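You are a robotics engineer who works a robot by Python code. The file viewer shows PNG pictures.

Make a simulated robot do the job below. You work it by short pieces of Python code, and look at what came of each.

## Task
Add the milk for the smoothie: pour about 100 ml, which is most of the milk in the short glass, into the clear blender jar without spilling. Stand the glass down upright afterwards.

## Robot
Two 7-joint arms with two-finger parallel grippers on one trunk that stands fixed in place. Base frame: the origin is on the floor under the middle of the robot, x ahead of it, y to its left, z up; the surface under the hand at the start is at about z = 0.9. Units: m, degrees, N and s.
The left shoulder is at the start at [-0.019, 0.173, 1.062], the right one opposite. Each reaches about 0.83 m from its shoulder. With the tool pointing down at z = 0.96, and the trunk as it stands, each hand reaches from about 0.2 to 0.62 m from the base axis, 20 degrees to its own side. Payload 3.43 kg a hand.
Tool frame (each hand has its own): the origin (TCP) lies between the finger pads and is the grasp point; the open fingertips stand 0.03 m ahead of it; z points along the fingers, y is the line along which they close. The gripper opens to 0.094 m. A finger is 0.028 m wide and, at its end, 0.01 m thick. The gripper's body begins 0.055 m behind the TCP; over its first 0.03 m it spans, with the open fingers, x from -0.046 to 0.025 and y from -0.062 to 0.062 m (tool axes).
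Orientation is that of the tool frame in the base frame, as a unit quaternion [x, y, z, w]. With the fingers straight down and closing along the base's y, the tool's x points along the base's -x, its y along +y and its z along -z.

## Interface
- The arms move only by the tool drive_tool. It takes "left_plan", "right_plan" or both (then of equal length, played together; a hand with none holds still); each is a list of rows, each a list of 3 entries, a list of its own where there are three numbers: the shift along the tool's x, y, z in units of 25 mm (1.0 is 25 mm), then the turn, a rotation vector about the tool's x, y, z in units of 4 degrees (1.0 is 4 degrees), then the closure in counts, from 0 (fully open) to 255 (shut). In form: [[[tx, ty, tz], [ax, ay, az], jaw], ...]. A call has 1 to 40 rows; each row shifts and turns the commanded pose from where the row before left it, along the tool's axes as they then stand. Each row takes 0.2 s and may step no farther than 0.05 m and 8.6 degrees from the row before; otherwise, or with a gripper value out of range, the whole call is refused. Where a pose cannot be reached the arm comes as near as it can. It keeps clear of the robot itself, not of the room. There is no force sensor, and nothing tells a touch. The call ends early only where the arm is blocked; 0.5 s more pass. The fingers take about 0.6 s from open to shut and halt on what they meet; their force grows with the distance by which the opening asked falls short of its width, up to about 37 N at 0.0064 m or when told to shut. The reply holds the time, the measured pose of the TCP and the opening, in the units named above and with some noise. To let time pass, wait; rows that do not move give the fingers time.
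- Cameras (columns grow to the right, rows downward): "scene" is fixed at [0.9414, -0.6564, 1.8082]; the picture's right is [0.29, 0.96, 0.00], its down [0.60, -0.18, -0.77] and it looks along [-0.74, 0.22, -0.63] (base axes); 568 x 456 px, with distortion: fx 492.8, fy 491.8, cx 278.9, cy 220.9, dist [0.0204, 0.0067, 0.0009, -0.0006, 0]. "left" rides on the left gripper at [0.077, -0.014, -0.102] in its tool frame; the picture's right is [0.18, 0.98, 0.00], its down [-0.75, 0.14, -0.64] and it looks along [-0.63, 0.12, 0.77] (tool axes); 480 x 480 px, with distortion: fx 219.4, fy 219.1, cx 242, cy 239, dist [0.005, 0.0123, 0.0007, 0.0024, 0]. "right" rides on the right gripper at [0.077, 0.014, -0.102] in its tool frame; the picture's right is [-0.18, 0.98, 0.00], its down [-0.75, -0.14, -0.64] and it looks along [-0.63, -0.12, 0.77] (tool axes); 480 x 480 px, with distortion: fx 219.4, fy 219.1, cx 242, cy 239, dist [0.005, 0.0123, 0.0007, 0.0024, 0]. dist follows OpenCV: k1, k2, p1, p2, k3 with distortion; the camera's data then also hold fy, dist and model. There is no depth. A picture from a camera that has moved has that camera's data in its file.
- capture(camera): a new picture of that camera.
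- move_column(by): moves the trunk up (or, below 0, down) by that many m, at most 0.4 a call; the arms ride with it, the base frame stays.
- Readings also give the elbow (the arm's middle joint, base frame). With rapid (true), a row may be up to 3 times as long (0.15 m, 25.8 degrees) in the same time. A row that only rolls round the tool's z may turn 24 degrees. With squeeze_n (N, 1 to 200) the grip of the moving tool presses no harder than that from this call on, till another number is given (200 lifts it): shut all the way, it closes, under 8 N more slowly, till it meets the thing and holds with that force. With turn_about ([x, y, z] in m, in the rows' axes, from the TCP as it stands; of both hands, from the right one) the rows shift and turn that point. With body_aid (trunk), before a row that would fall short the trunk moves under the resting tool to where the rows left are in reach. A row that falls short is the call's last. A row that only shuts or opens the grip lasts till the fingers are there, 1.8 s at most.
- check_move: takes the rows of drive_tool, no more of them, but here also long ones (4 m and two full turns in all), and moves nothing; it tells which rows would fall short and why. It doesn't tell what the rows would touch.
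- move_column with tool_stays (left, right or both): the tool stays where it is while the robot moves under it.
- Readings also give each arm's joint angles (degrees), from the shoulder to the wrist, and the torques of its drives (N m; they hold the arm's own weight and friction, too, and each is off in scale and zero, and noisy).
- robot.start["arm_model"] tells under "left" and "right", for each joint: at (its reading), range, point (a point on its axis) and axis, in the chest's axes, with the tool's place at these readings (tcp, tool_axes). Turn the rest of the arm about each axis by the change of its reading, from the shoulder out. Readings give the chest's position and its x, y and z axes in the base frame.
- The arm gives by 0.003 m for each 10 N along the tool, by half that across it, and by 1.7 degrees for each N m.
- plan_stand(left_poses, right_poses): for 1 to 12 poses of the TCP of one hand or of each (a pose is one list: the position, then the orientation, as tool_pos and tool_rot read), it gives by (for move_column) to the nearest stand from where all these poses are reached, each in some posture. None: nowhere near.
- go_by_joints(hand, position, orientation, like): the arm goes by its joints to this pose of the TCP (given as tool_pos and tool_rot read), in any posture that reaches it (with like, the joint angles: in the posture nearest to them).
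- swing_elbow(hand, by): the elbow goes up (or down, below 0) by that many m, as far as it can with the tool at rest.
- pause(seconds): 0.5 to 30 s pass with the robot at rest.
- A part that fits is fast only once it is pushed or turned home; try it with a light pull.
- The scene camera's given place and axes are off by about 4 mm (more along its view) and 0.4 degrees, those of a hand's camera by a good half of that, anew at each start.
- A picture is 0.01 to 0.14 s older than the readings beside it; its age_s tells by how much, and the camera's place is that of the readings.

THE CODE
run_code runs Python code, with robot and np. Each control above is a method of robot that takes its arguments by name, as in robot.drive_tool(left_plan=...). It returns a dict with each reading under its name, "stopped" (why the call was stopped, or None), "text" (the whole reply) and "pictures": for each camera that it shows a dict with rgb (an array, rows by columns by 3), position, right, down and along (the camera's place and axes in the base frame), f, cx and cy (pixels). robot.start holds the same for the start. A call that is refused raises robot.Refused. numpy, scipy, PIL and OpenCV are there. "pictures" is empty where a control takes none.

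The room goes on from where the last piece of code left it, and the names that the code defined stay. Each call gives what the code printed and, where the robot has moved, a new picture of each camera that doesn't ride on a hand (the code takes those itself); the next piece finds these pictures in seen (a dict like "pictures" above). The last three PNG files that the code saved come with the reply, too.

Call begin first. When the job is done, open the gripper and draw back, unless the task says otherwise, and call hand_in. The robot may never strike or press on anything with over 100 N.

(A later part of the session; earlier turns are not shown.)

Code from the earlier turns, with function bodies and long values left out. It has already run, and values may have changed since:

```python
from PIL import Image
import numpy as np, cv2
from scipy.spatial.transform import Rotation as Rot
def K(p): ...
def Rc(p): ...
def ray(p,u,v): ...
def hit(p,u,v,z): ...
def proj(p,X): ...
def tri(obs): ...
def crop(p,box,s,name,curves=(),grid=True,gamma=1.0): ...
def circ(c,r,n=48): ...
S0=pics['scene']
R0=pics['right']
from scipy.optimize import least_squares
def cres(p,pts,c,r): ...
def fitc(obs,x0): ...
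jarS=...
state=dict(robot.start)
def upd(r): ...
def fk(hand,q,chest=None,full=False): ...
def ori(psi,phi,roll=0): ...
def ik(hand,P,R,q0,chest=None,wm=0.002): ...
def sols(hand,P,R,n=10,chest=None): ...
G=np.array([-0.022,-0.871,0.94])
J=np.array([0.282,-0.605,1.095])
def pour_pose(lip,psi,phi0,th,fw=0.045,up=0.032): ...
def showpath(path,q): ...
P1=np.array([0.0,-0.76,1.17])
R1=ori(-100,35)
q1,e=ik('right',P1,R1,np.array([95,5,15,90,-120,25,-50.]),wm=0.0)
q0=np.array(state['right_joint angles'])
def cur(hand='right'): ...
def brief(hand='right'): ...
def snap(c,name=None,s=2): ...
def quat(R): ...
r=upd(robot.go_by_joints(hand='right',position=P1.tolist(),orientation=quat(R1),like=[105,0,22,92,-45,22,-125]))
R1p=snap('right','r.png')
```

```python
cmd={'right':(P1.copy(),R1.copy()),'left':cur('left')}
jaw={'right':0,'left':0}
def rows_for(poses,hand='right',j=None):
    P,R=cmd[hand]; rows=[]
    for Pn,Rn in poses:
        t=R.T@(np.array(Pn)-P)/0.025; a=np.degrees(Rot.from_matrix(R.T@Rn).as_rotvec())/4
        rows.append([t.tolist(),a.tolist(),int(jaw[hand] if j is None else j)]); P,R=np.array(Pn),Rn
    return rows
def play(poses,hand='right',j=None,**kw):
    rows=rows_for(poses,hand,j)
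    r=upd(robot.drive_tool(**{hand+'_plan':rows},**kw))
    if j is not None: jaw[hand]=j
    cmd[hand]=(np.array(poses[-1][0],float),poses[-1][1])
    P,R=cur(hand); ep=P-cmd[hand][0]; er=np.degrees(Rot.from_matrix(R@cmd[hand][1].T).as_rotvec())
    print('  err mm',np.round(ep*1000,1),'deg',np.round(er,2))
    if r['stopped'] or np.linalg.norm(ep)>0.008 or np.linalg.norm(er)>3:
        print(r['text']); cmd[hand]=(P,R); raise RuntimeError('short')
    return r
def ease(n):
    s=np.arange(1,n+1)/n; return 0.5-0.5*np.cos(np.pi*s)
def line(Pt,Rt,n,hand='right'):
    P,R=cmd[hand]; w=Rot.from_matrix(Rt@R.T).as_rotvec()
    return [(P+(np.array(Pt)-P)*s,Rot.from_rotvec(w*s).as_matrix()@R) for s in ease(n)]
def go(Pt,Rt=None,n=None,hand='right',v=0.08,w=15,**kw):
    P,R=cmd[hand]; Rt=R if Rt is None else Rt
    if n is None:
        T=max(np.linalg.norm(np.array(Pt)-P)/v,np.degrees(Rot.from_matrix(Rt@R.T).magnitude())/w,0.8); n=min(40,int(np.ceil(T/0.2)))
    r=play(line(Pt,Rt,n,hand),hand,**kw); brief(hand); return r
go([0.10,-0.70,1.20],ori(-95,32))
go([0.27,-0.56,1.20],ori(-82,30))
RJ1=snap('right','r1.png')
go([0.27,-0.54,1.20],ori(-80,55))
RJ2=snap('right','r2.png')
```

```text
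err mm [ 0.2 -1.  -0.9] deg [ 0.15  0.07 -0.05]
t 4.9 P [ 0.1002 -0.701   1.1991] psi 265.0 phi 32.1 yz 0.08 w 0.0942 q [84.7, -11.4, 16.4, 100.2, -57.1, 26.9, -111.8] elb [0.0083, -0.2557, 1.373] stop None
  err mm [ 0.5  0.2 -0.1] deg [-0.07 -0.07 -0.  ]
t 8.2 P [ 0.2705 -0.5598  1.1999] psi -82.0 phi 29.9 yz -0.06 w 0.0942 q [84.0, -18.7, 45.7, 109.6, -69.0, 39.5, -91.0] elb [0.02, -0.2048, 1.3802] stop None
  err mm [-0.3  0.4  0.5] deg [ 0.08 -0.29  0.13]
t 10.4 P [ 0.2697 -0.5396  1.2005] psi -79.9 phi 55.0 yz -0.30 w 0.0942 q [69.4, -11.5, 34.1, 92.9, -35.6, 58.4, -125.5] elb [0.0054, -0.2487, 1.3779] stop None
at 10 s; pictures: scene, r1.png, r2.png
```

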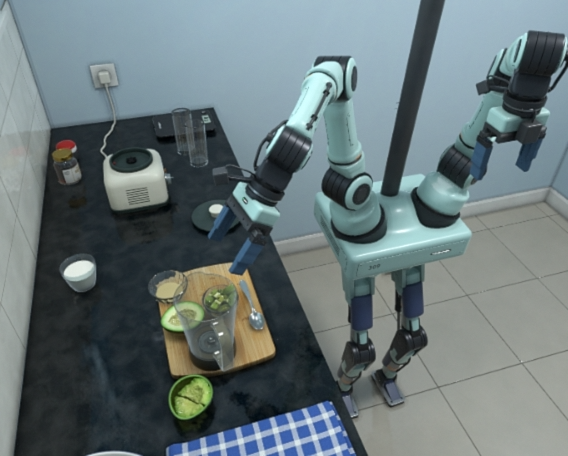

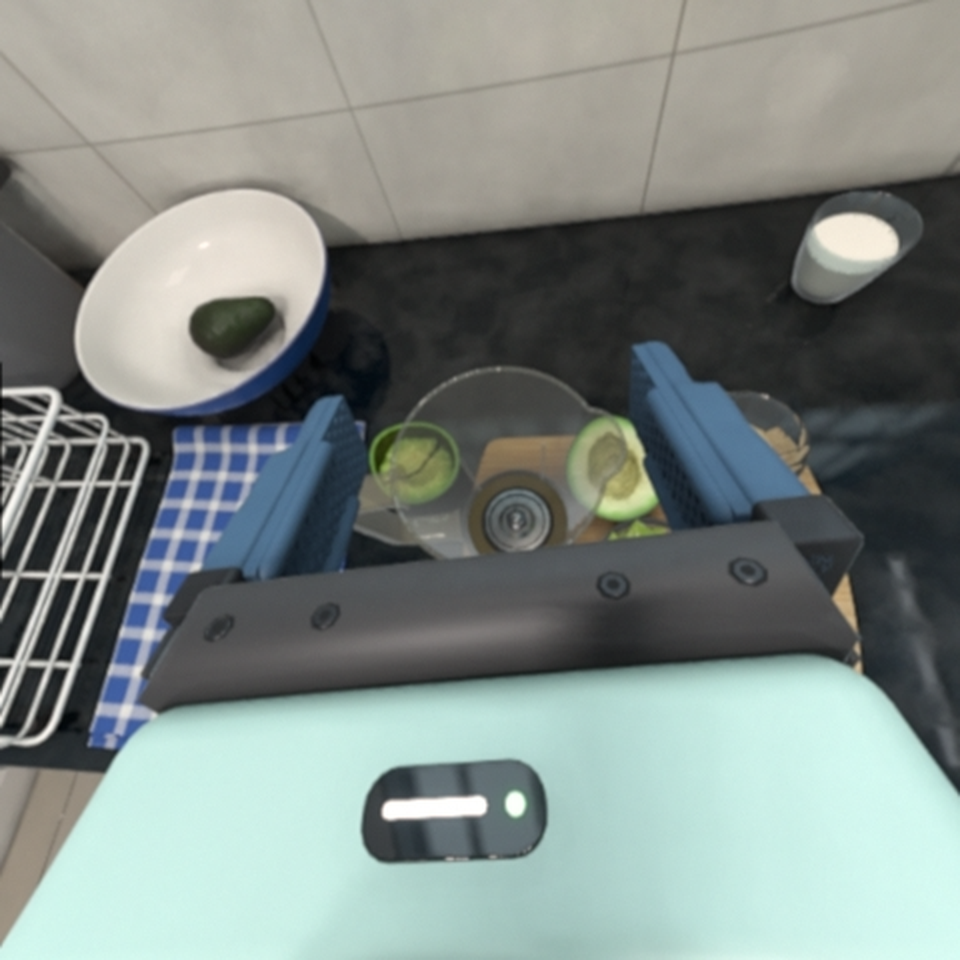

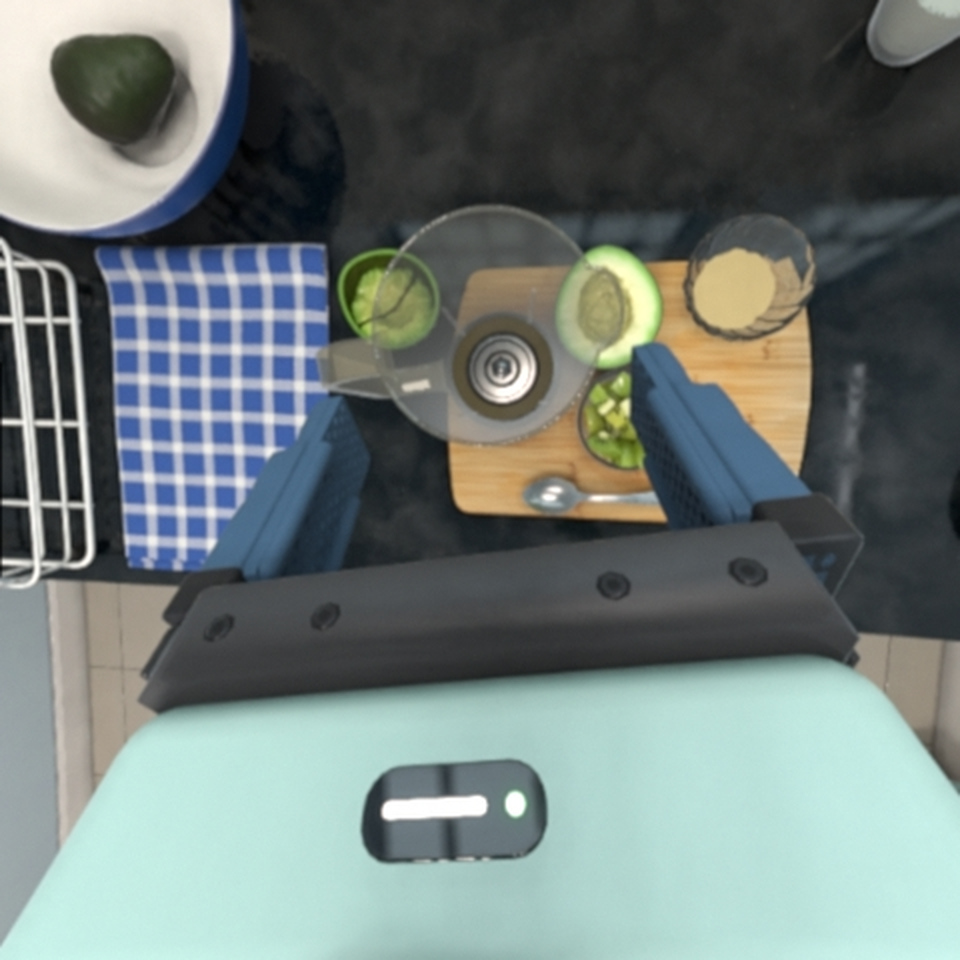

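```python
go([0.272,-0.55,1.18],ori(-80,80))
RJ3=snap('right','r1.png')
go([0.274,-0.56,1.17],ori(-80,98))
RJ4=snap('right','r2.png')
crop(RJ2,(150,90,330,240),6,'c.png',curves=[(circ(J,0.06),'red')])
```

```text
err mm [ 0.4 -0.7  1. ] deg [-0.17 -0.06 -0.23]
t 12.6 P [ 0.2724 -0.5507  1.181 ] psi -80.2 phi 79.8 yz -0.03 w 0.0942 q [67.1, 4.4, 32.4, 70.0, -23.2, 83.4, -137.7] elb [0.0401, -0.3234, 1.3462] stop None
  err mm [-0.1  0.   0.3] deg [-0.02 -0.04 -0.16]
t 14.3 P [ 0.2739 -0.56    1.1703] psi -80.2 phi 98.0 yz -0.04 w 0.0942 q [62.8, 20.6, 32.6, 45.6, -20.6, 106.7, -141.1] elb [0.0775, -0.3834, 1.2881] stop None
at 14 s; pictures: scene, r1.png, r2.png, c.png
```

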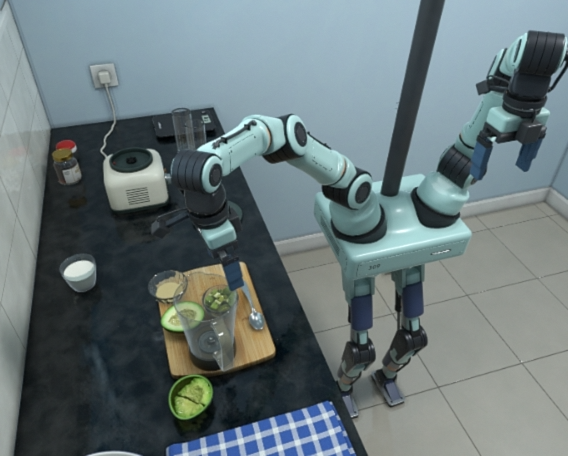

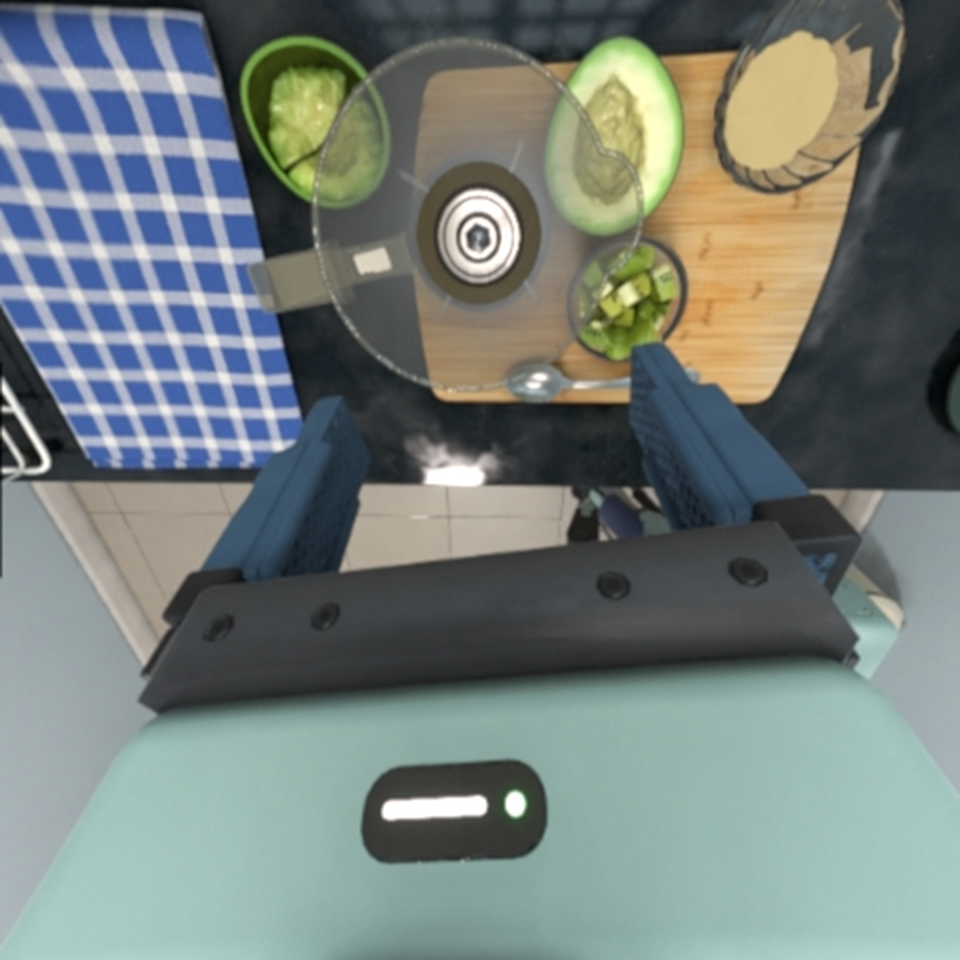

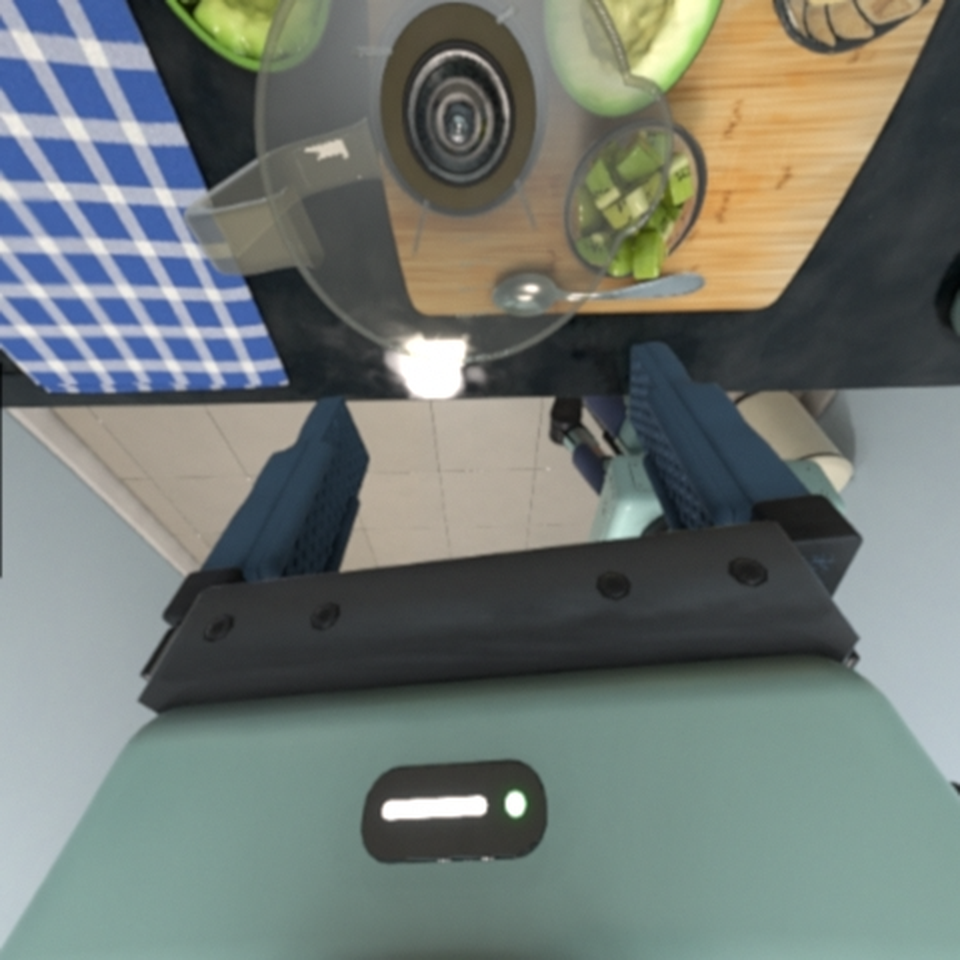

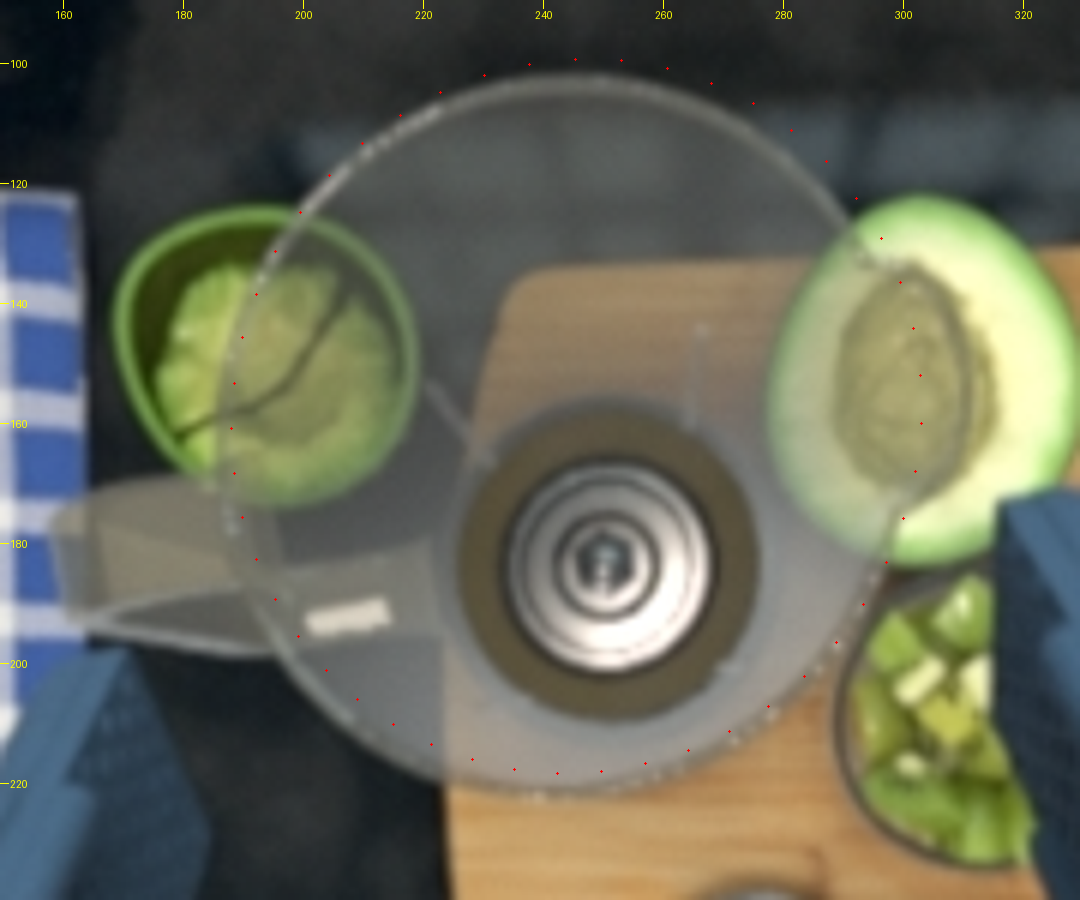

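```python
h2=lambda L:[((u-.5)/2,(v-.5)/2) for u,v in L]
j3=h2([(465,39),(400,55),(350,98),(322,160),(314,220),(325,280),(360,340),(410,378),(460,389),(520,380),(565,347),(570,93),(520,53)])
j4=h2([(258,110),(265,190),(295,260),(345,320),(500,354),(560,322),(600,275),(272,35)])
j2=[(245,103),(220,108.5),(203,121),(191,140),(186.5,165),(195,195),(215,214),(240,221.5),(265,216),(285,200),(275,111)]
j1=h2([(500,368),(450,380),(412,412),(393,460),(398,510),(550,380),(585,405)])
print(fitc([(RJ1,j1),(RJ2,j2),(RJ3,j3),(RJ4,j4)],[0.282,-0.605,1.095,0.06]))
print(fitc([(RJ1,j1),(RJ2,j2),(RJ3,j3),(RJ4,j4),(S0,jarS)],[0.282,-0.605,1.095,0.06]))
go([0.27,-0.55,1.19],ori(-80,60))
go([0.27,-0.56,1.20],ori(-82,28))
go([0.10,-0.70,1.18],ori(-95,28))
go([-0.005,-0.77,1.08],ori(-100,28))
RG1=snap('right','r1.png')
```

```text
(array([ 0.2838, -0.6024,  1.0948,  0.06  ]), np.float64(0.55))
(array([ 0.2837, -0.6026,  1.0953,  0.0599]), np.float64(0.73))
  err mm [-0.3  0.8  0. ] deg [ 0.15 -0.23  0.06]
t 17.3 P [ 0.2697 -0.5492  1.19  ] psi -79.9 phi 60.1 yz -0.25 w 0.0942 q [66.3, -7.5, 30.7, 88.6, -33.0, 62.3, -129.0] elb [0.0106, -0.2694, 1.3675] stop None
  err mm [0.5 0.1 0.3] deg [ 0.25  0.09 -0.  ]
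t 20.0 P [ 0.2705 -0.5599  1.2003] psi -82.0 phi 28.3 yz 0.06 w 0.0942 q [84.9, -19.3, 46.5, 111.0, -72.7, 38.8, -87.1] elb [0.0193, -0.1995, 1.3819] stop None
  err mm [-0.9 -1.7 -1.3] deg [0.16 0.05 0.05]
t 23.2 P [ 0.0991 -0.7017  1.1787] psi 265.1 phi 28.2 yz 0.06 w 0.0942 q [91.4, -11.5, 22.2, 106.1, -76.7, 22.5, -90.8] elb [0.017, -0.2534, 1.3751] stop None
  err mm [-0.7  0.8  0. ] deg [ 0.17 -0.01  0.25]
t 25.9 P [-0.0057 -0.7692  1.08  ] psi 260.2 phi 28.2 yz 0.02 w 0.0942 q [98.4, 4.7, 15.3, 104.4, -125.8, 16.9, -45.1] elb [-0.0013, -0.341, 1.3355] stop None
at 26 s; pictures: scene, r1.png
```

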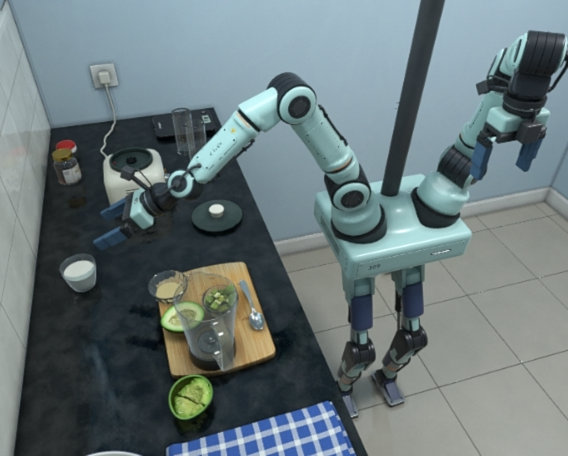

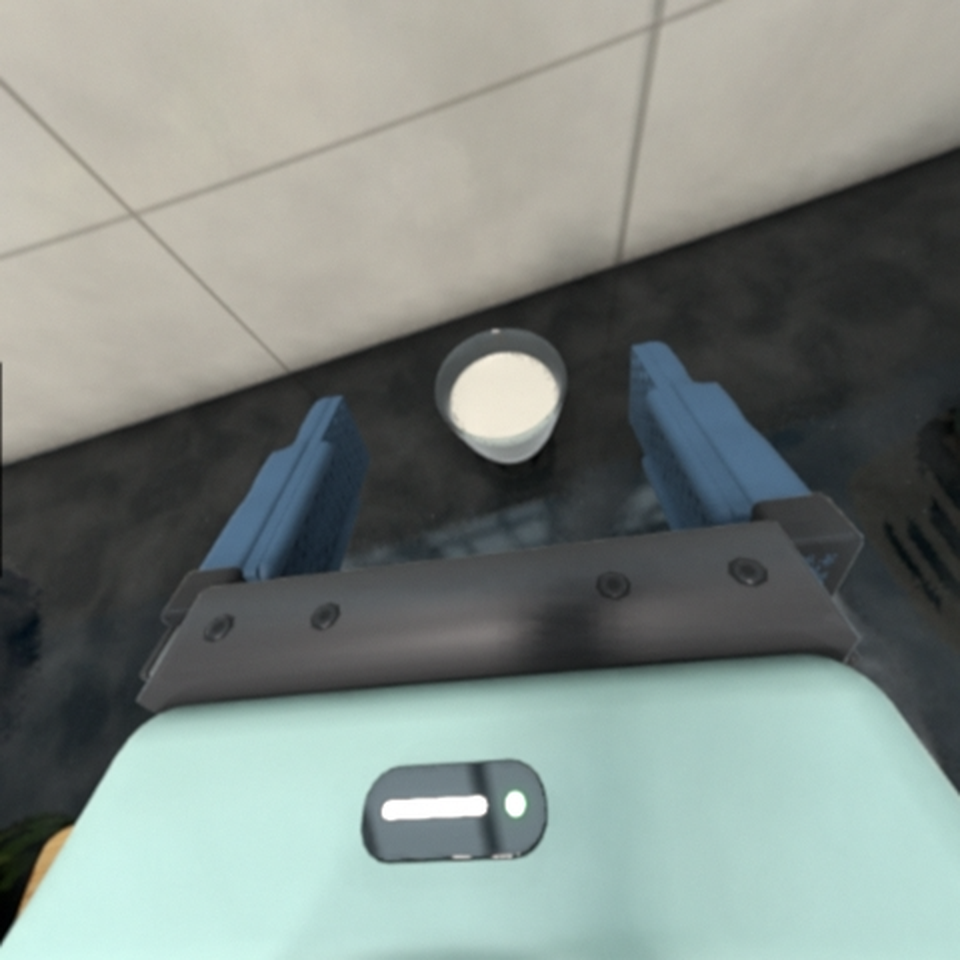

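```python
J=np.array([0.2838,-0.6024,1.095])
go([-0.005,-0.775,0.985],ori(-100,28))
RG2=snap('right','r1.png')
gc=np.array([-0.022,-0.871])
cv=[(circ([*gc,0.9705],0.0406),'red'),(circ([*gc,0.9513],0.036),'blue'),(circ([*gc,0.9],0.03),'lime')]
crop(RG2,(180,70,310,200),8,'a.png',curves=cv)
crop(RJ1,(385,85,475,165),11,'b.png',curves=cv)
```

```text
err mm [ 0.2 -0.2 -0.2] deg [ 0.17 -0.01  0.25]
t 27.6 P [-0.0048 -0.7752  0.9848] psi 260.2 phi 28.2 yz 0.02 w 0.0942 q [103.6, 17.5, 23.8, 106.8, -145.3, 30.3, -28.6] elb [-0.0206, -0.3936, 1.2991] stop None
at 28 s; pictures: scene, r1.png, a.png, b.png
```

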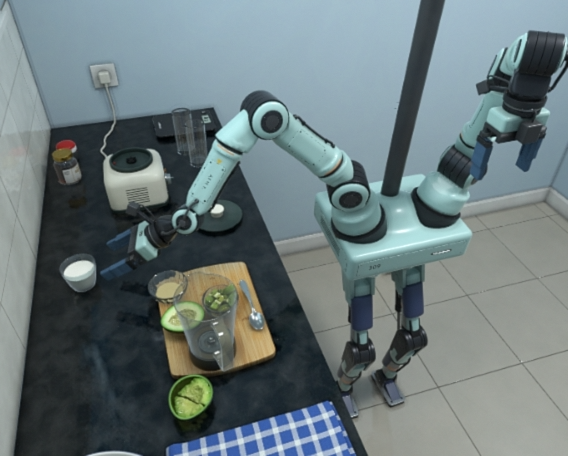

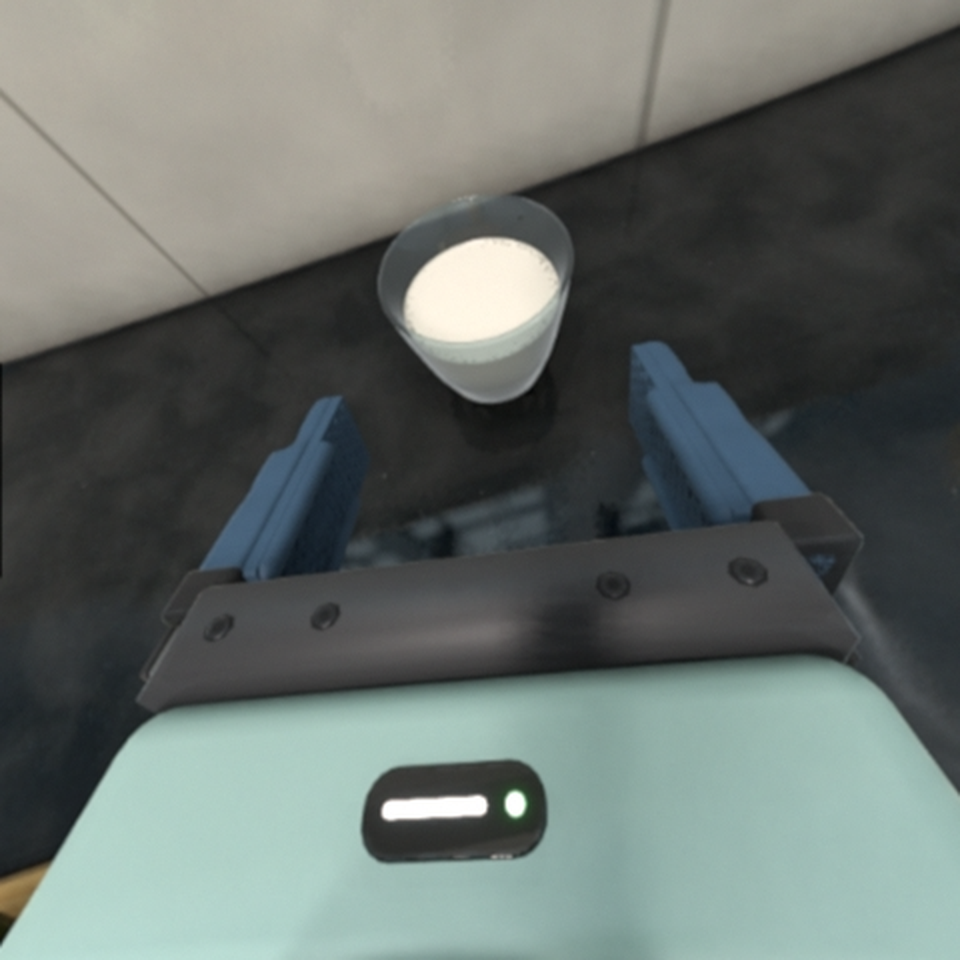

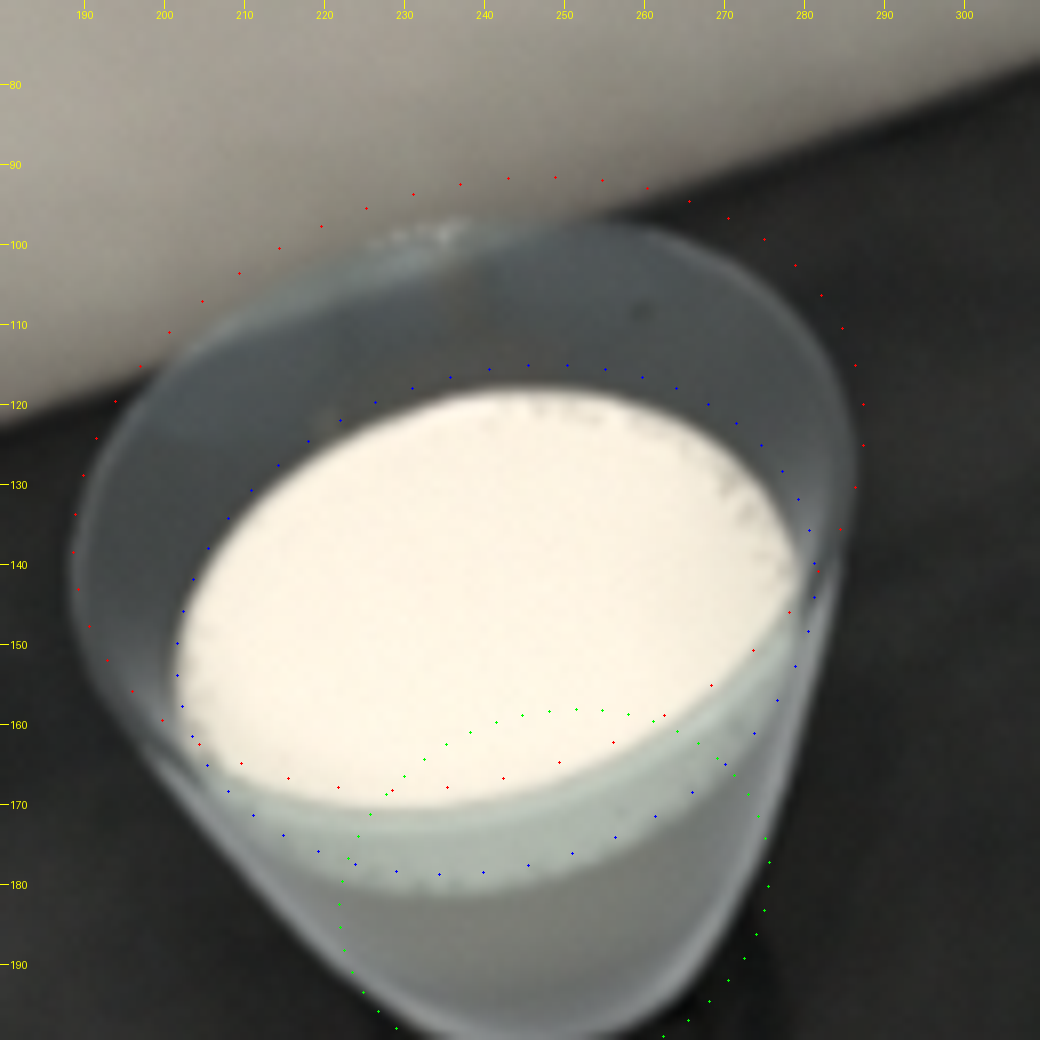

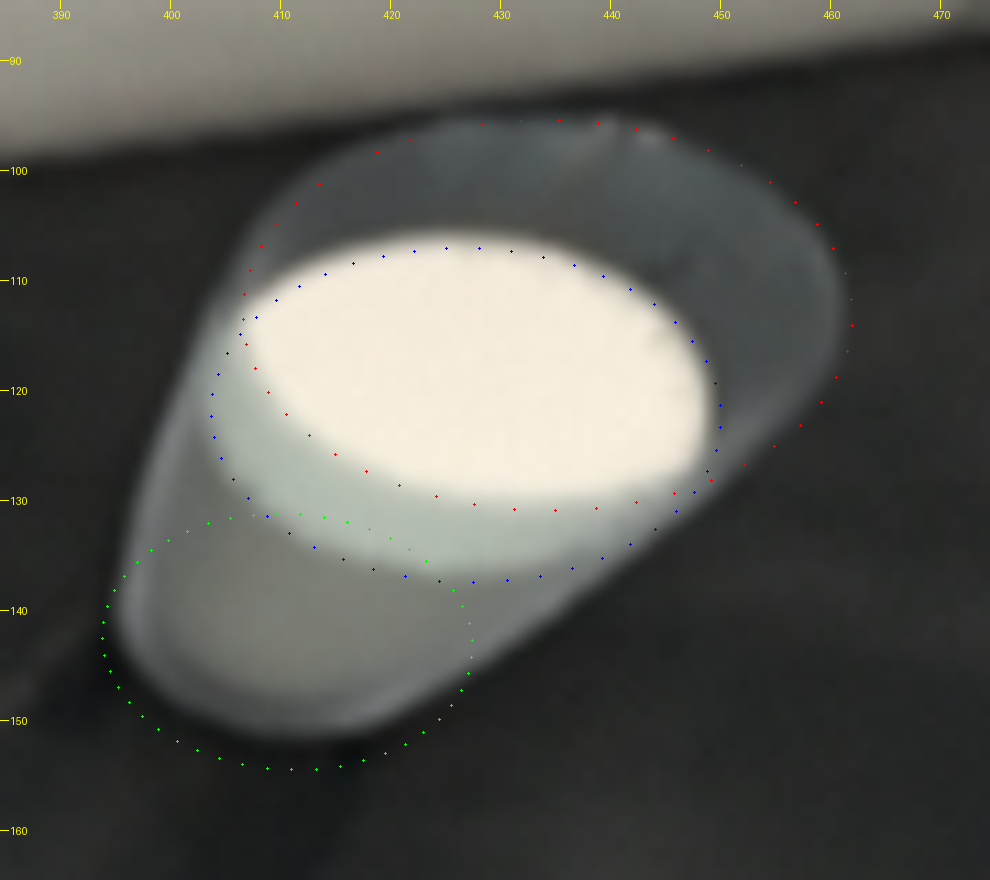

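```python
go([-0.005,-0.755,0.99],ori(-100,12))
RG3=snap('right')
go([-0.012,-0.81,1.02],ori(-100,40))
RG4=snap('right')
go([-0.005,-0.775,0.985],ori(-100,28))
from scipy.ndimage import map_coordinates
def edges(p,c,r,pol,rng_px=4,n=72,ming=6,nrm=None):
    g=p['rgb'].astype(float).mean(2)
    C=circ(c,r,n); uv=proj(p,C); t=np.roll(uv,-1,0)-np.roll(uv,1,0); N=np.c_[t[:,1],-t[:,0]]; N/=np.linalg.norm(N,axis=1)[:,None]
    if ((uv-uv.mean(0))*N).sum()<0: N=-N
    s=np.arange(-rng_px,rng_px+.01,0.1); out=[]
    for i in range(n):
        X=uv[i]+s[:,None]*N[i]; pr=map_coordinates(g,[X[:,1],X[:,0]],order=3,mode='nearest'); d=np.gradient(pr,s)*pol
        k=d.argmax()
        if 2<k<len(s)-3 and d[k]>ming: out.append((X[k,0],X[k,1],d[k],i))
    return np.array(out)
views=dict(R1p=R1p,RJ1=RJ1,RG1=RG1,RG2=RG2,RG3=RG3,RG4=RG4)
gc=np.array([-0.022,-0.8685])
cv=[(circ([*gc,0.9705],0.040),'red'),(circ([*gc,0.9513],0.0355),'blue')]
for nm,p,f in(('RG3',RG3,'a.png'),('RG4',RG4,'b.png')):
    c=proj(p,[*gc,0.94])[0].astype(int); crop(p,(c[0]-70,c[1]-75,c[0]+70,c[1]+65),7,f,curves=cv)
```

```text
err mm [ 1.2 -0.6  0.5] deg [ 0.11  0.02 -0.16]
t 29.3 P [-0.0038 -0.7556  0.9905] psi 259.8 phi 12.1 yz 0.04 w 0.0942 q [103.2, 20.7, 25.1, 116.1, -158.3, 57.4, -16.6] elb [-0.0234, -0.4082, 1.2846] stop None
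  err mm [ 0.   0.4 -0.2] deg [-0.17 -0.22  0.08]
t 31.9 P [-0.012  -0.8096  1.0198] psi 260.1 phi 39.9 yz -0.25 w 0.0942 q [95.8, 16.8, 11.9, 89.4, -69.8, 12.2, -102.4] elb [-0.0103, -0.3949, 1.2978] stop None
  err mm [ 0.9 -0.7  0.5] deg [ 0.16 -0.09  0.11]
t 33.6 P [-0.0041 -0.7757  0.9855] psi 260.1 phi 28.2 yz -0.06 w 0.0942 q [97.0, 16.8, 16.0, 106.9, -146.2, 29.5, -25.4] elb [-0.0084, -0.3961, 1.2985] stop None
at 34 s; pictures: scene, a.png, b.png
```

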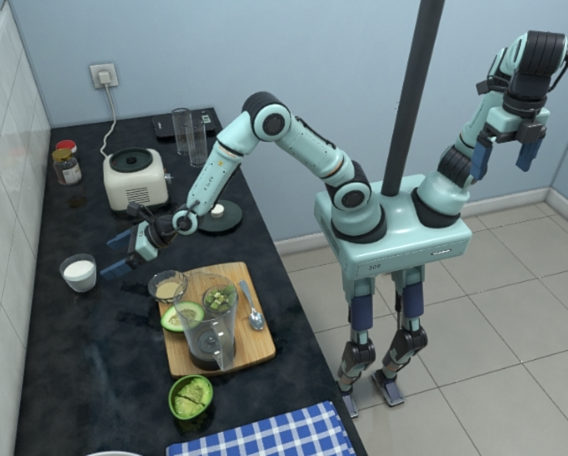

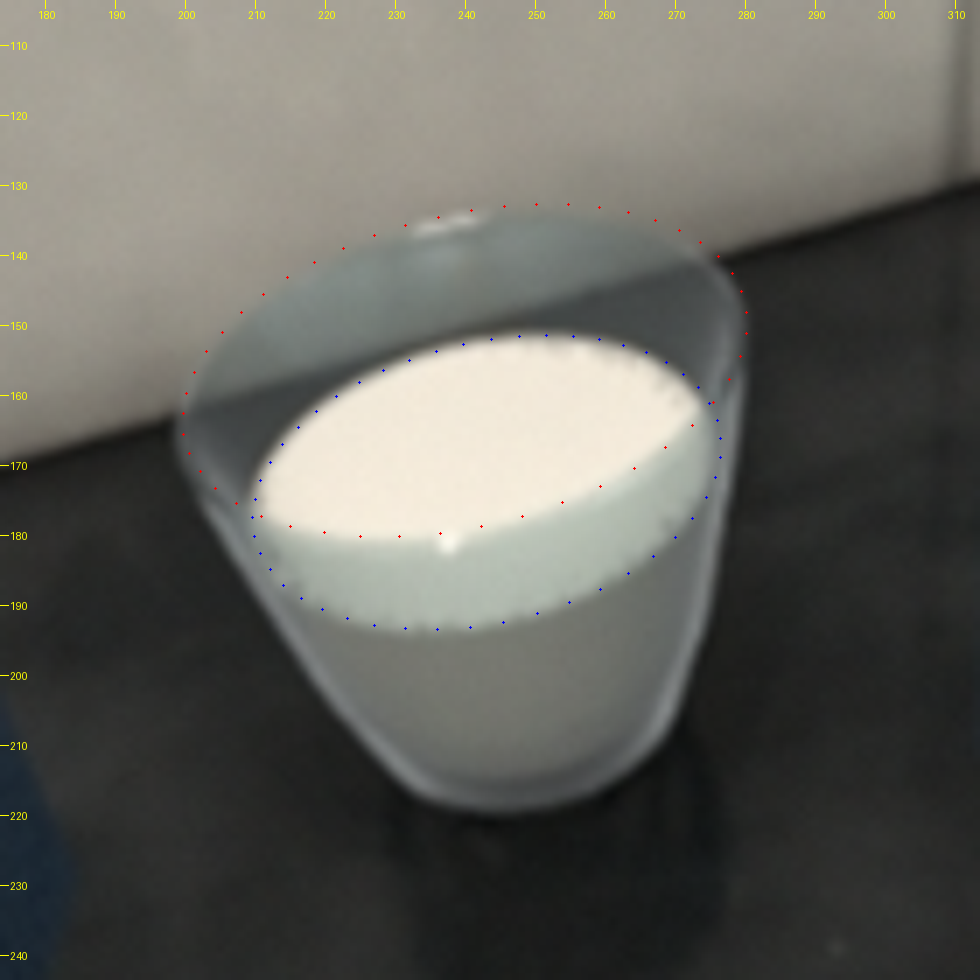

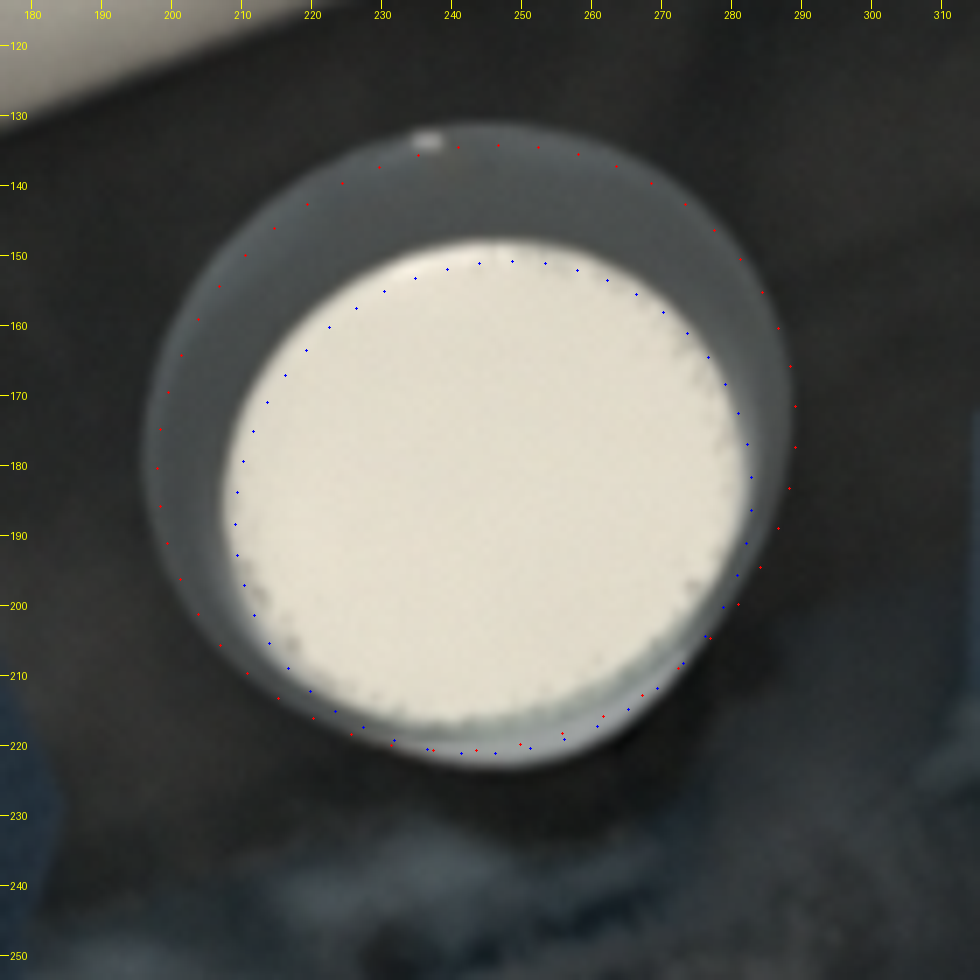

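```python
def norm_pts(p,uv): 
    n=cv2.undistortPoints(np.array(uv,float).reshape(-1,1,2),K(p),np.array(p['dist'],float))[:,0]; return np.c_[n,np.ones(len(n))]
def adj(p,m,e=np.zeros(3)):
    q=dict(p); R=Rc(p); q['position']=p['position']+R.T@m[:3]
    Rn=Rot.from_rotvec(np.radians(m[3:6]+e)).as_matrix()@R; q['right'],q['down'],q['along']=Rn; return q
def cdist(p,N,c,r):
    def rad(N):
        d=N@Rc(p); X=p['position']+d*((c[2]-p['position'][2])/d[:,2])[:,None]; return np.linalg.norm(X[:,:2]-c[:2],axis=1)
    r0=rad(N); e=0.1/p['f']; gx=(rad(N+[e,0,0])-r0)/0.1; gy=(rad(N+[0,e,0])-r0)/0.1
    return (r0-r)/np.hypot(gx,gy)
x=np.array([-0.022,-0.8695,0.9705,0.0405,0.039,0.9513,0.0357]); M=np.zeros(6); E={k:np.zeros(3) for k in views}
jarobs=[(RJ1,j1),(RJ2,j2),(RJ3,j3),(RJ4,j4)]; xj=np.array([*J,0.06])
names=list(views)
for it in range(3):
    obs=[]
    for k in names:
        p=adj(views[k],M,E[k]); rp=4 if it==0 else 2
        cm=np.array([x[0],x[1],x[5]]); cr=np.array([x[0],x[1],x[2]])
        ed=edges(p,cm,x[6],-1,rp,ming=8); N=norm_pts(p,ed[:,:2]); dr=cdist(p,N,cr,x[4])
        ok=(dr<-2.0)|(dr>4.5); obs.append((k,'milk',ed[ok,:2]))
        ed=edges(p,cr,x[3],-1,rp,ming=6); N=norm_pts(p,ed[:,:2]); dm=cdist(p,N,cm,x[6])
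        ok=dm>5; obs.append((k,'rimo',ed[ok,:2]))
        ed=edges(p,cr,x[4],-1,rp,ming=8); N=norm_pts(p,ed[:,:2]); dm=cdist(p,N,cm,x[6])
        ok=dm<-3.5
        if ok.sum(): obs.append((k,'rimi',ed[ok,:2]))
    ON=[(k,t,norm_pts(views[k],uv)) for k,t,uv in obs if len(uv)]
    JN=[(p,norm_pts(p,uv)) for p,uv in jarobs]
    def f(v):
        x=v[:7];M=v[7:13];xj=v[13:17];Es=v[17:].reshape(-1,3); res=[M[:3]/0.0025*0.5,M[3:]/0.25*0.5,Es.ravel()/0.13*0.5]
        for k,t,N in ON:
            p=adj(views[k],M,Es[names.index(k)])
            c,r={'milk':([x[0],x[1],x[5]],x[6]),'rimo':([x[0],x[1],x[2]],x[3]),'rimi':([x[0],x[1],x[2]],x[4])}[t]
            res.append(cdist(p,N,np.array(c),r)*0.5)
        for p,N in JN: res.append(cdist(adj(p,M),N,xj[:3],xj[3])*0.5)
        return np.concatenate(res)
    v0=np.r_[x,M,xj,np.concatenate([E[k] for k in names])]
    s=least_squares(f,v0,x_scale=np.r_[[1e-3]*10,[.1]*3,[1e-3]*4,[.1]*(3*len(names))],loss='soft_l1',f_scale=0.4)
    x=s.x[:7];M=s.x[7:13];xj=s.x[13:17];E={k:s.x[17+3*i:20+3*i] for i,k in enumerate(names)}
    print(np.round(x,4),np.round(M,4),np.round(xj,4),np.sqrt(np.mean(s.fun**2))*2,len(s.fun))
print({k:np.round(v,2) for k,v in E.items()})
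GX=x.copy()
cv=[(circ([x[0],x[1],x[2]],x[3]),'red'),(circ([x[0],x[1],x[5]],x[6]),'blue'),(circ([x[0],x[1],0.9],0.026),'lime')]
for nm,f_ in(('RG3','a.png'),('RG2','b.png')):
    p=adj(views[nm],M,E[nm]);c=proj(p,[*gc,0.94])[0].astype(int); crop(p,(c[0]-60,c[1]-70,c[0]+60,c[1]+50),8,f_,curves=cv)
```

```text
[-0.0207 -0.8723  0.9663  0.0417  0.039   0.9482  0.0364] [-0.0007  0.0003 -0.0003  0.0908 -0.0341 -0.0296] [ 0.2844 -0.6019  1.0941  0.0603] 0.8732705743049862 660
[-0.0207 -0.8717  0.9653  0.0416  0.0387  0.9476  0.036 ] [-3.000e-04  1.000e-04  5.000e-04  2.852e-01 -2.960e-02 -5.080e-02] [ 0.284  -0.601   1.0942  0.0601] 0.2795906321791533 646
[-0.0207 -0.8717  0.9652  0.0417  0.0387  0.9475  0.0359] [-3.000e-04  0.000e+00  6.000e-04  3.006e-01 -3.930e-02 -4.160e-02] [ 0.284  -0.6009  1.0942  0.0601] 0.29271838131963396 653
{'R1p': array([-0.08, -0.09, -0.01]), 'RJ1': array([ 0.09,  0.08, -0.02]), 'RG1': array([0.02, 0.17, 0.02]), 'RG2': array([-0.33, -0.07, -0.03]), 'RG3': array([0.02, 0.06, 0.02]), 'RG4': array([ 0.15, -0.03, -0.01])}
at 34 s; pictures: a.png, b.png
```

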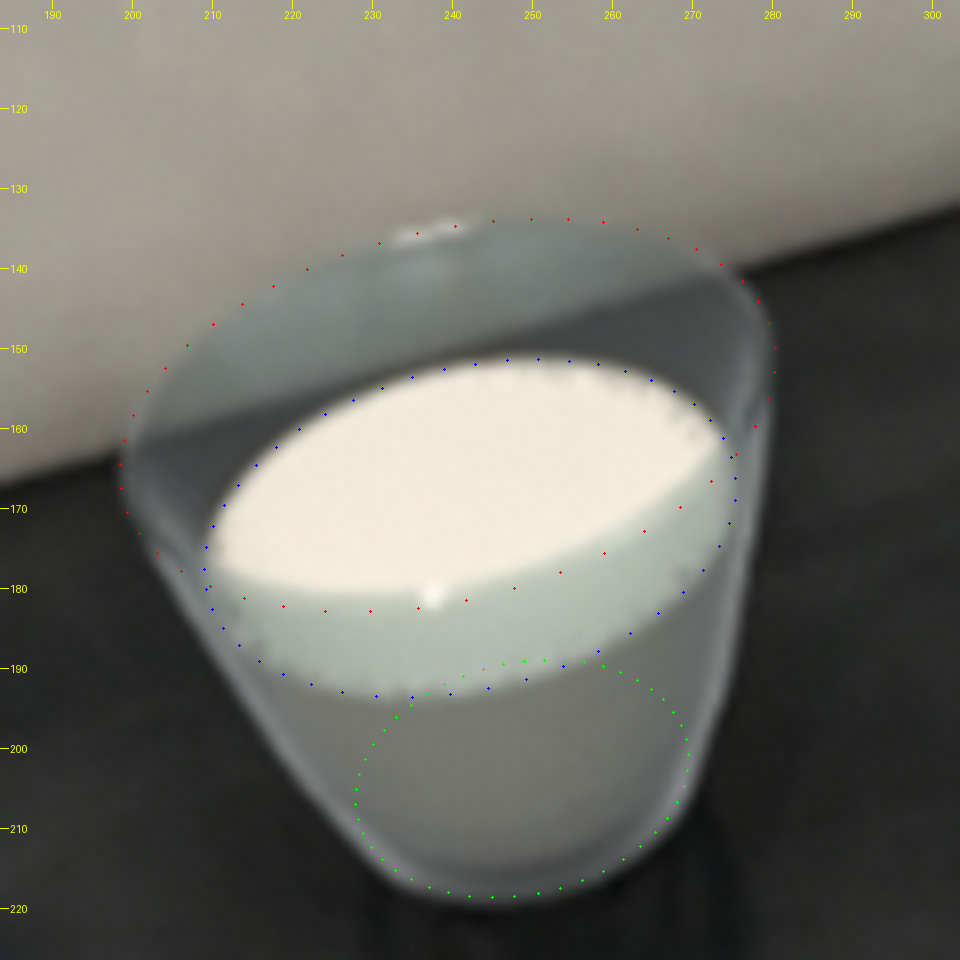

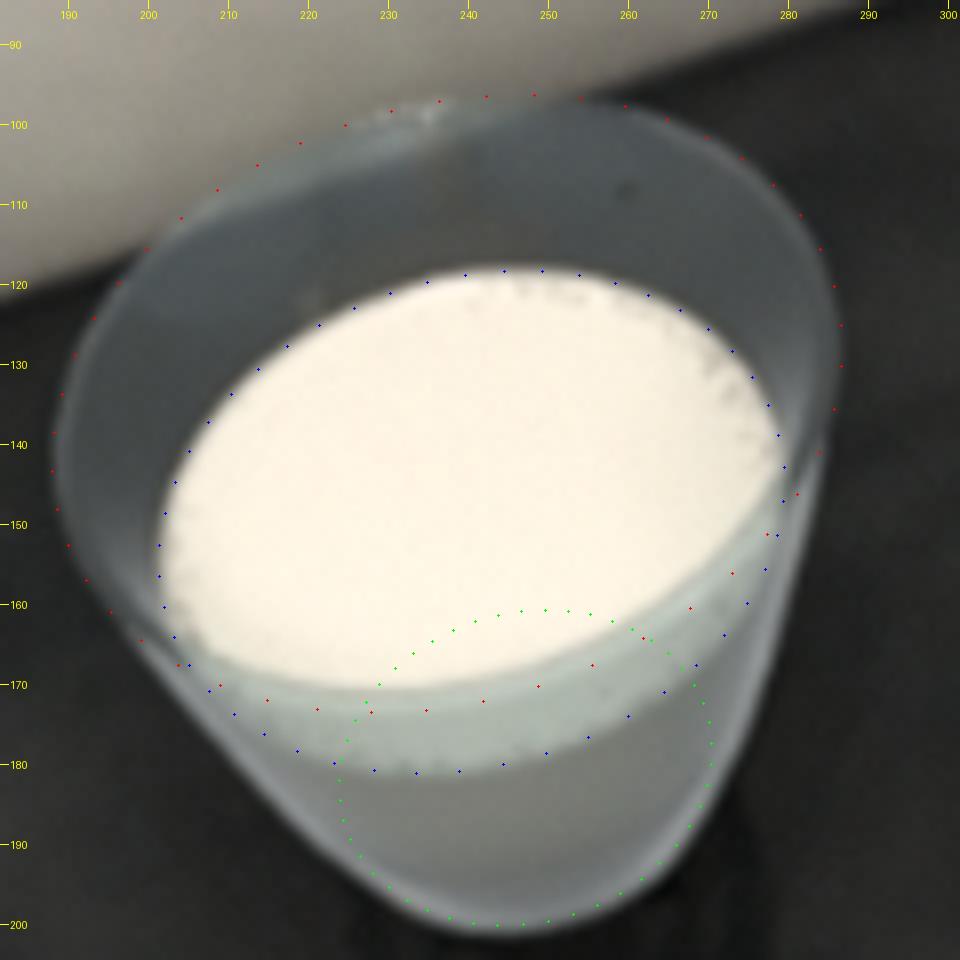

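```python
def silhouette(p,c,rmax=75):
    g=p['rgb'].astype(float).mean(2); c0=proj(p,c)[0]; out=[]
    for a in np.radians(np.arange(0,360,2)):
        d=np.array([np.cos(a),np.sin(a)]); s=np.arange(10,rmax,0.1); X=c0+s[:,None]*d
        pr=map_coordinates(g,[X[:,1],X[:,0]],order=3,mode='nearest')
        k=np.where(pr<62)[0]
        if not len(k): continue
        k=k[0]; lo=max(k-25,0); dd=-np.gradient(pr,s); kk=lo+dd[lo:k+15].argmax()
        if dd[kk]>12 and pr[max(kk-25,0)]<170: out.append(X[kk])
    return np.array(out)
zs=np.arange(0.898,0.966,0.004); prof={}
for nm in('RG3','RG2','RJ1','RG1'):
    p=adj(views[nm],M,E[nm]); sil=silhouette(p,[GX[0],GX[1],0.918]); N=norm_pts(p,sil); d=N@Rc(p)
    ok=cdist(p,N,np.array([GX[0],GX[1],GX[2]]),GX[3])>1; d=d[ok]; sil=sil[ok]
    ax=np.r_[GX[:2]-p['position'][:2]]; side=np.sign(ax[0]*d[:,1]-ax[1]*d[:,0]); rows=[]
    for z in zs:
        X=p['position']+d*((z-p['position'][2])/d[:,2])[:,None]; rr=np.linalg.norm(X[:,:2]-GX[:2],axis=1)
        rows.append([np.sort(rr[side==sg])[:3].mean() for sg in(1,-1)])
    prof[nm]=np.array(rows)
for i,z in enumerate(zs): print(round(z,3),*[np.round(prof[n][i]*1000,1) for n in prof])
```

```text
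0.898 [25.1 25.2] [25.9 25.8] [25.6 25.6] [26.6 26.5]
0.902 [28.2 28.1] [27.9 27.7] [28.5 28.6] [28.3 28.2]
0.906 [29.6 29.3] [29.3 29.2] [29.9 30. ] [29.7 29.7]
0.91 [30.8 30.6] [30.5 30.5] [31.2 31.3] [31. 31.]
0.914 [32.  31.8] [31.8 31.8] [32.3 32.6] [32.3 32.3]
0.918 [33.2 33.1] [33.  32.9] [33.6 33.8] [33.5 33.4]
0.922 [34.2 34.2] [34.1 33.8] [34.6 34.7] [34.4 34.2]
0.926 [35.  34.9] [34.9 34.7] [35.5 35.4] [35.2 35. ]
0.93 [35.8 35.5] [35.7 35.6] [36.3 36. ] [36.  35.9]
0.934 [36.6 36.4] [36.5 36.4] [37.  36.9] [36.7 36.7]
0.938 [37.3 37.2] [37.3 37.1] [37.6 37.7] [37.3 37.5]
0.942 [38.1 38.1] [38.  37.9] [38.2 38.2] [38.1 38.2]
0.946 [38.8 38.9] [38.8 38.6] [38.8 39. ] [38.9 39. ]
0.95 [39.4 39.6] [39.5 39.3] [39.4 39.8] [39.8 39.7]
0.954 [40.2 40.2] [40.1 40. ] [40.1 40.8] [40.7 40.5]
0.958 [41. 41.] [40.8 40.9] [41.2 42.3] [41.6 41.5]
0.962 [42.6 42.5] [42.  42.2] [42.8 44.2] [42.6 42.5]
at 34 s; pictures: none, as the robot has not moved
```

```python
ZR=0.9652
pz=np.array([0.900,0.906,0.910,0.918,0.922,0.930,0.938,0.946,0.954,ZR])-ZR
pro=np.array([27.2,29.4,30.7,33.1,34.1,35.7,37.2,38.8,40.1,41.7])/1000
def rin(h): return np.interp(h,pz,pro)-0.003
def vol(th,hl,zb=0.906):
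    # volume (ml) under the plane that meets the glass axis at height hl (rim=0), glass tilted th
    h=np.linspace(zb-ZR,0,600); r=rin(h); t=np.tan(np.radians(max(th,1e-3)))
    s=np.clip((h-hl)/t/r,-1,1); A=r*r*(np.arccos(s)-s*np.sqrt(1-s*s)); return np.trapezoid(A,h)*1e6
def cap(th,zb=0.906): return vol(th,-rin(0)*np.tan(np.radians(th)),zb)
for zb in(0.904,0.906,0.908):
    V0=vol(0,0.9475-ZR,zb); print(zb,round(V0,1),[(t,round(V0-cap(t,zb))) for t in(20,24,28,35,40,45,50,54,56,58,60,62,65)])
PSI,PHI=-100,25
hd=np.array([np.cos(np.radians(PSI)),np.sin(np.radians(PSI)),0])
Gc=np.array([GX[0],GX[1],0.9])
Pg=np.array([GX[0],GX[1],0.934])-0.004*hd; Rg=ori(PSI,PHI)
go(Pg-0.075*hd+[0,0,0.025],Rg,v=0.04)
go(Pg-0.035*hd+[0,0,0.008],Rg,v=0.03)
p=snap('right'); P,R=cur()
fin=np.array([P+R@[xx,sg*0.047,zz] for sg in(1,-1) for xx in(-0.014,0.014) for zz in np.linspace(-0.03,0.03,7)])
crop(adj(p,M),(130,90,370,310),4,'a.png',curves=[(circ([GX[0],GX[1],GX[2]],GX[3]),'red'),(fin,'yellow')])
```

```text
0.904 136.7 [(20, -17), (24, -5), (28, 8), (35, 31), (40, 48), (45, 65), (50, 82), (54, 94), (56, 99), (58, 104), (60, 109), (62, 113), (65, 119)]
0.906 132.4 [(20, -17), (24, -5), (28, 8), (35, 30), (40, 47), (45, 65), (50, 81), (54, 92), (56, 97), (58, 102), (60, 106), (62, 111), (65, 116)]
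0.908 128.0 [(20, -17), (24, -4), (28, 8), (35, 31), (40, 48), (45, 65), (50, 80), (54, 91), (56, 95), (58, 100), (60, 104), (62, 108), (65, 113)]
  err mm [ 0.1 -0.2 -0.4] deg [0.1  0.02 0.08]
t 35.0 P [-0.0069 -0.7941  0.9586] psi 260.1 phi 25.1 yz 0.03 w 0.0942 q [96.8, 23.3, 16.4, 103.4, -150.9, 35.3, -22.5] elb [-0.0126, -0.4193, 1.2717] stop None
  err mm [ 0.1 -0.3  0.3] deg [0.04 0.09 0.04]
t 37.0 P [-0.0139 -0.8336  0.9423] psi 260.0 phi 25.0 yz 0.10 w 0.0942 q [95.8, 30.2, 14.7, 92.7, -150.3, 31.6, -25.1] elb [-0.0161, -0.4452, 1.241] stop None
at 37 s; pictures: scene, a.png
```

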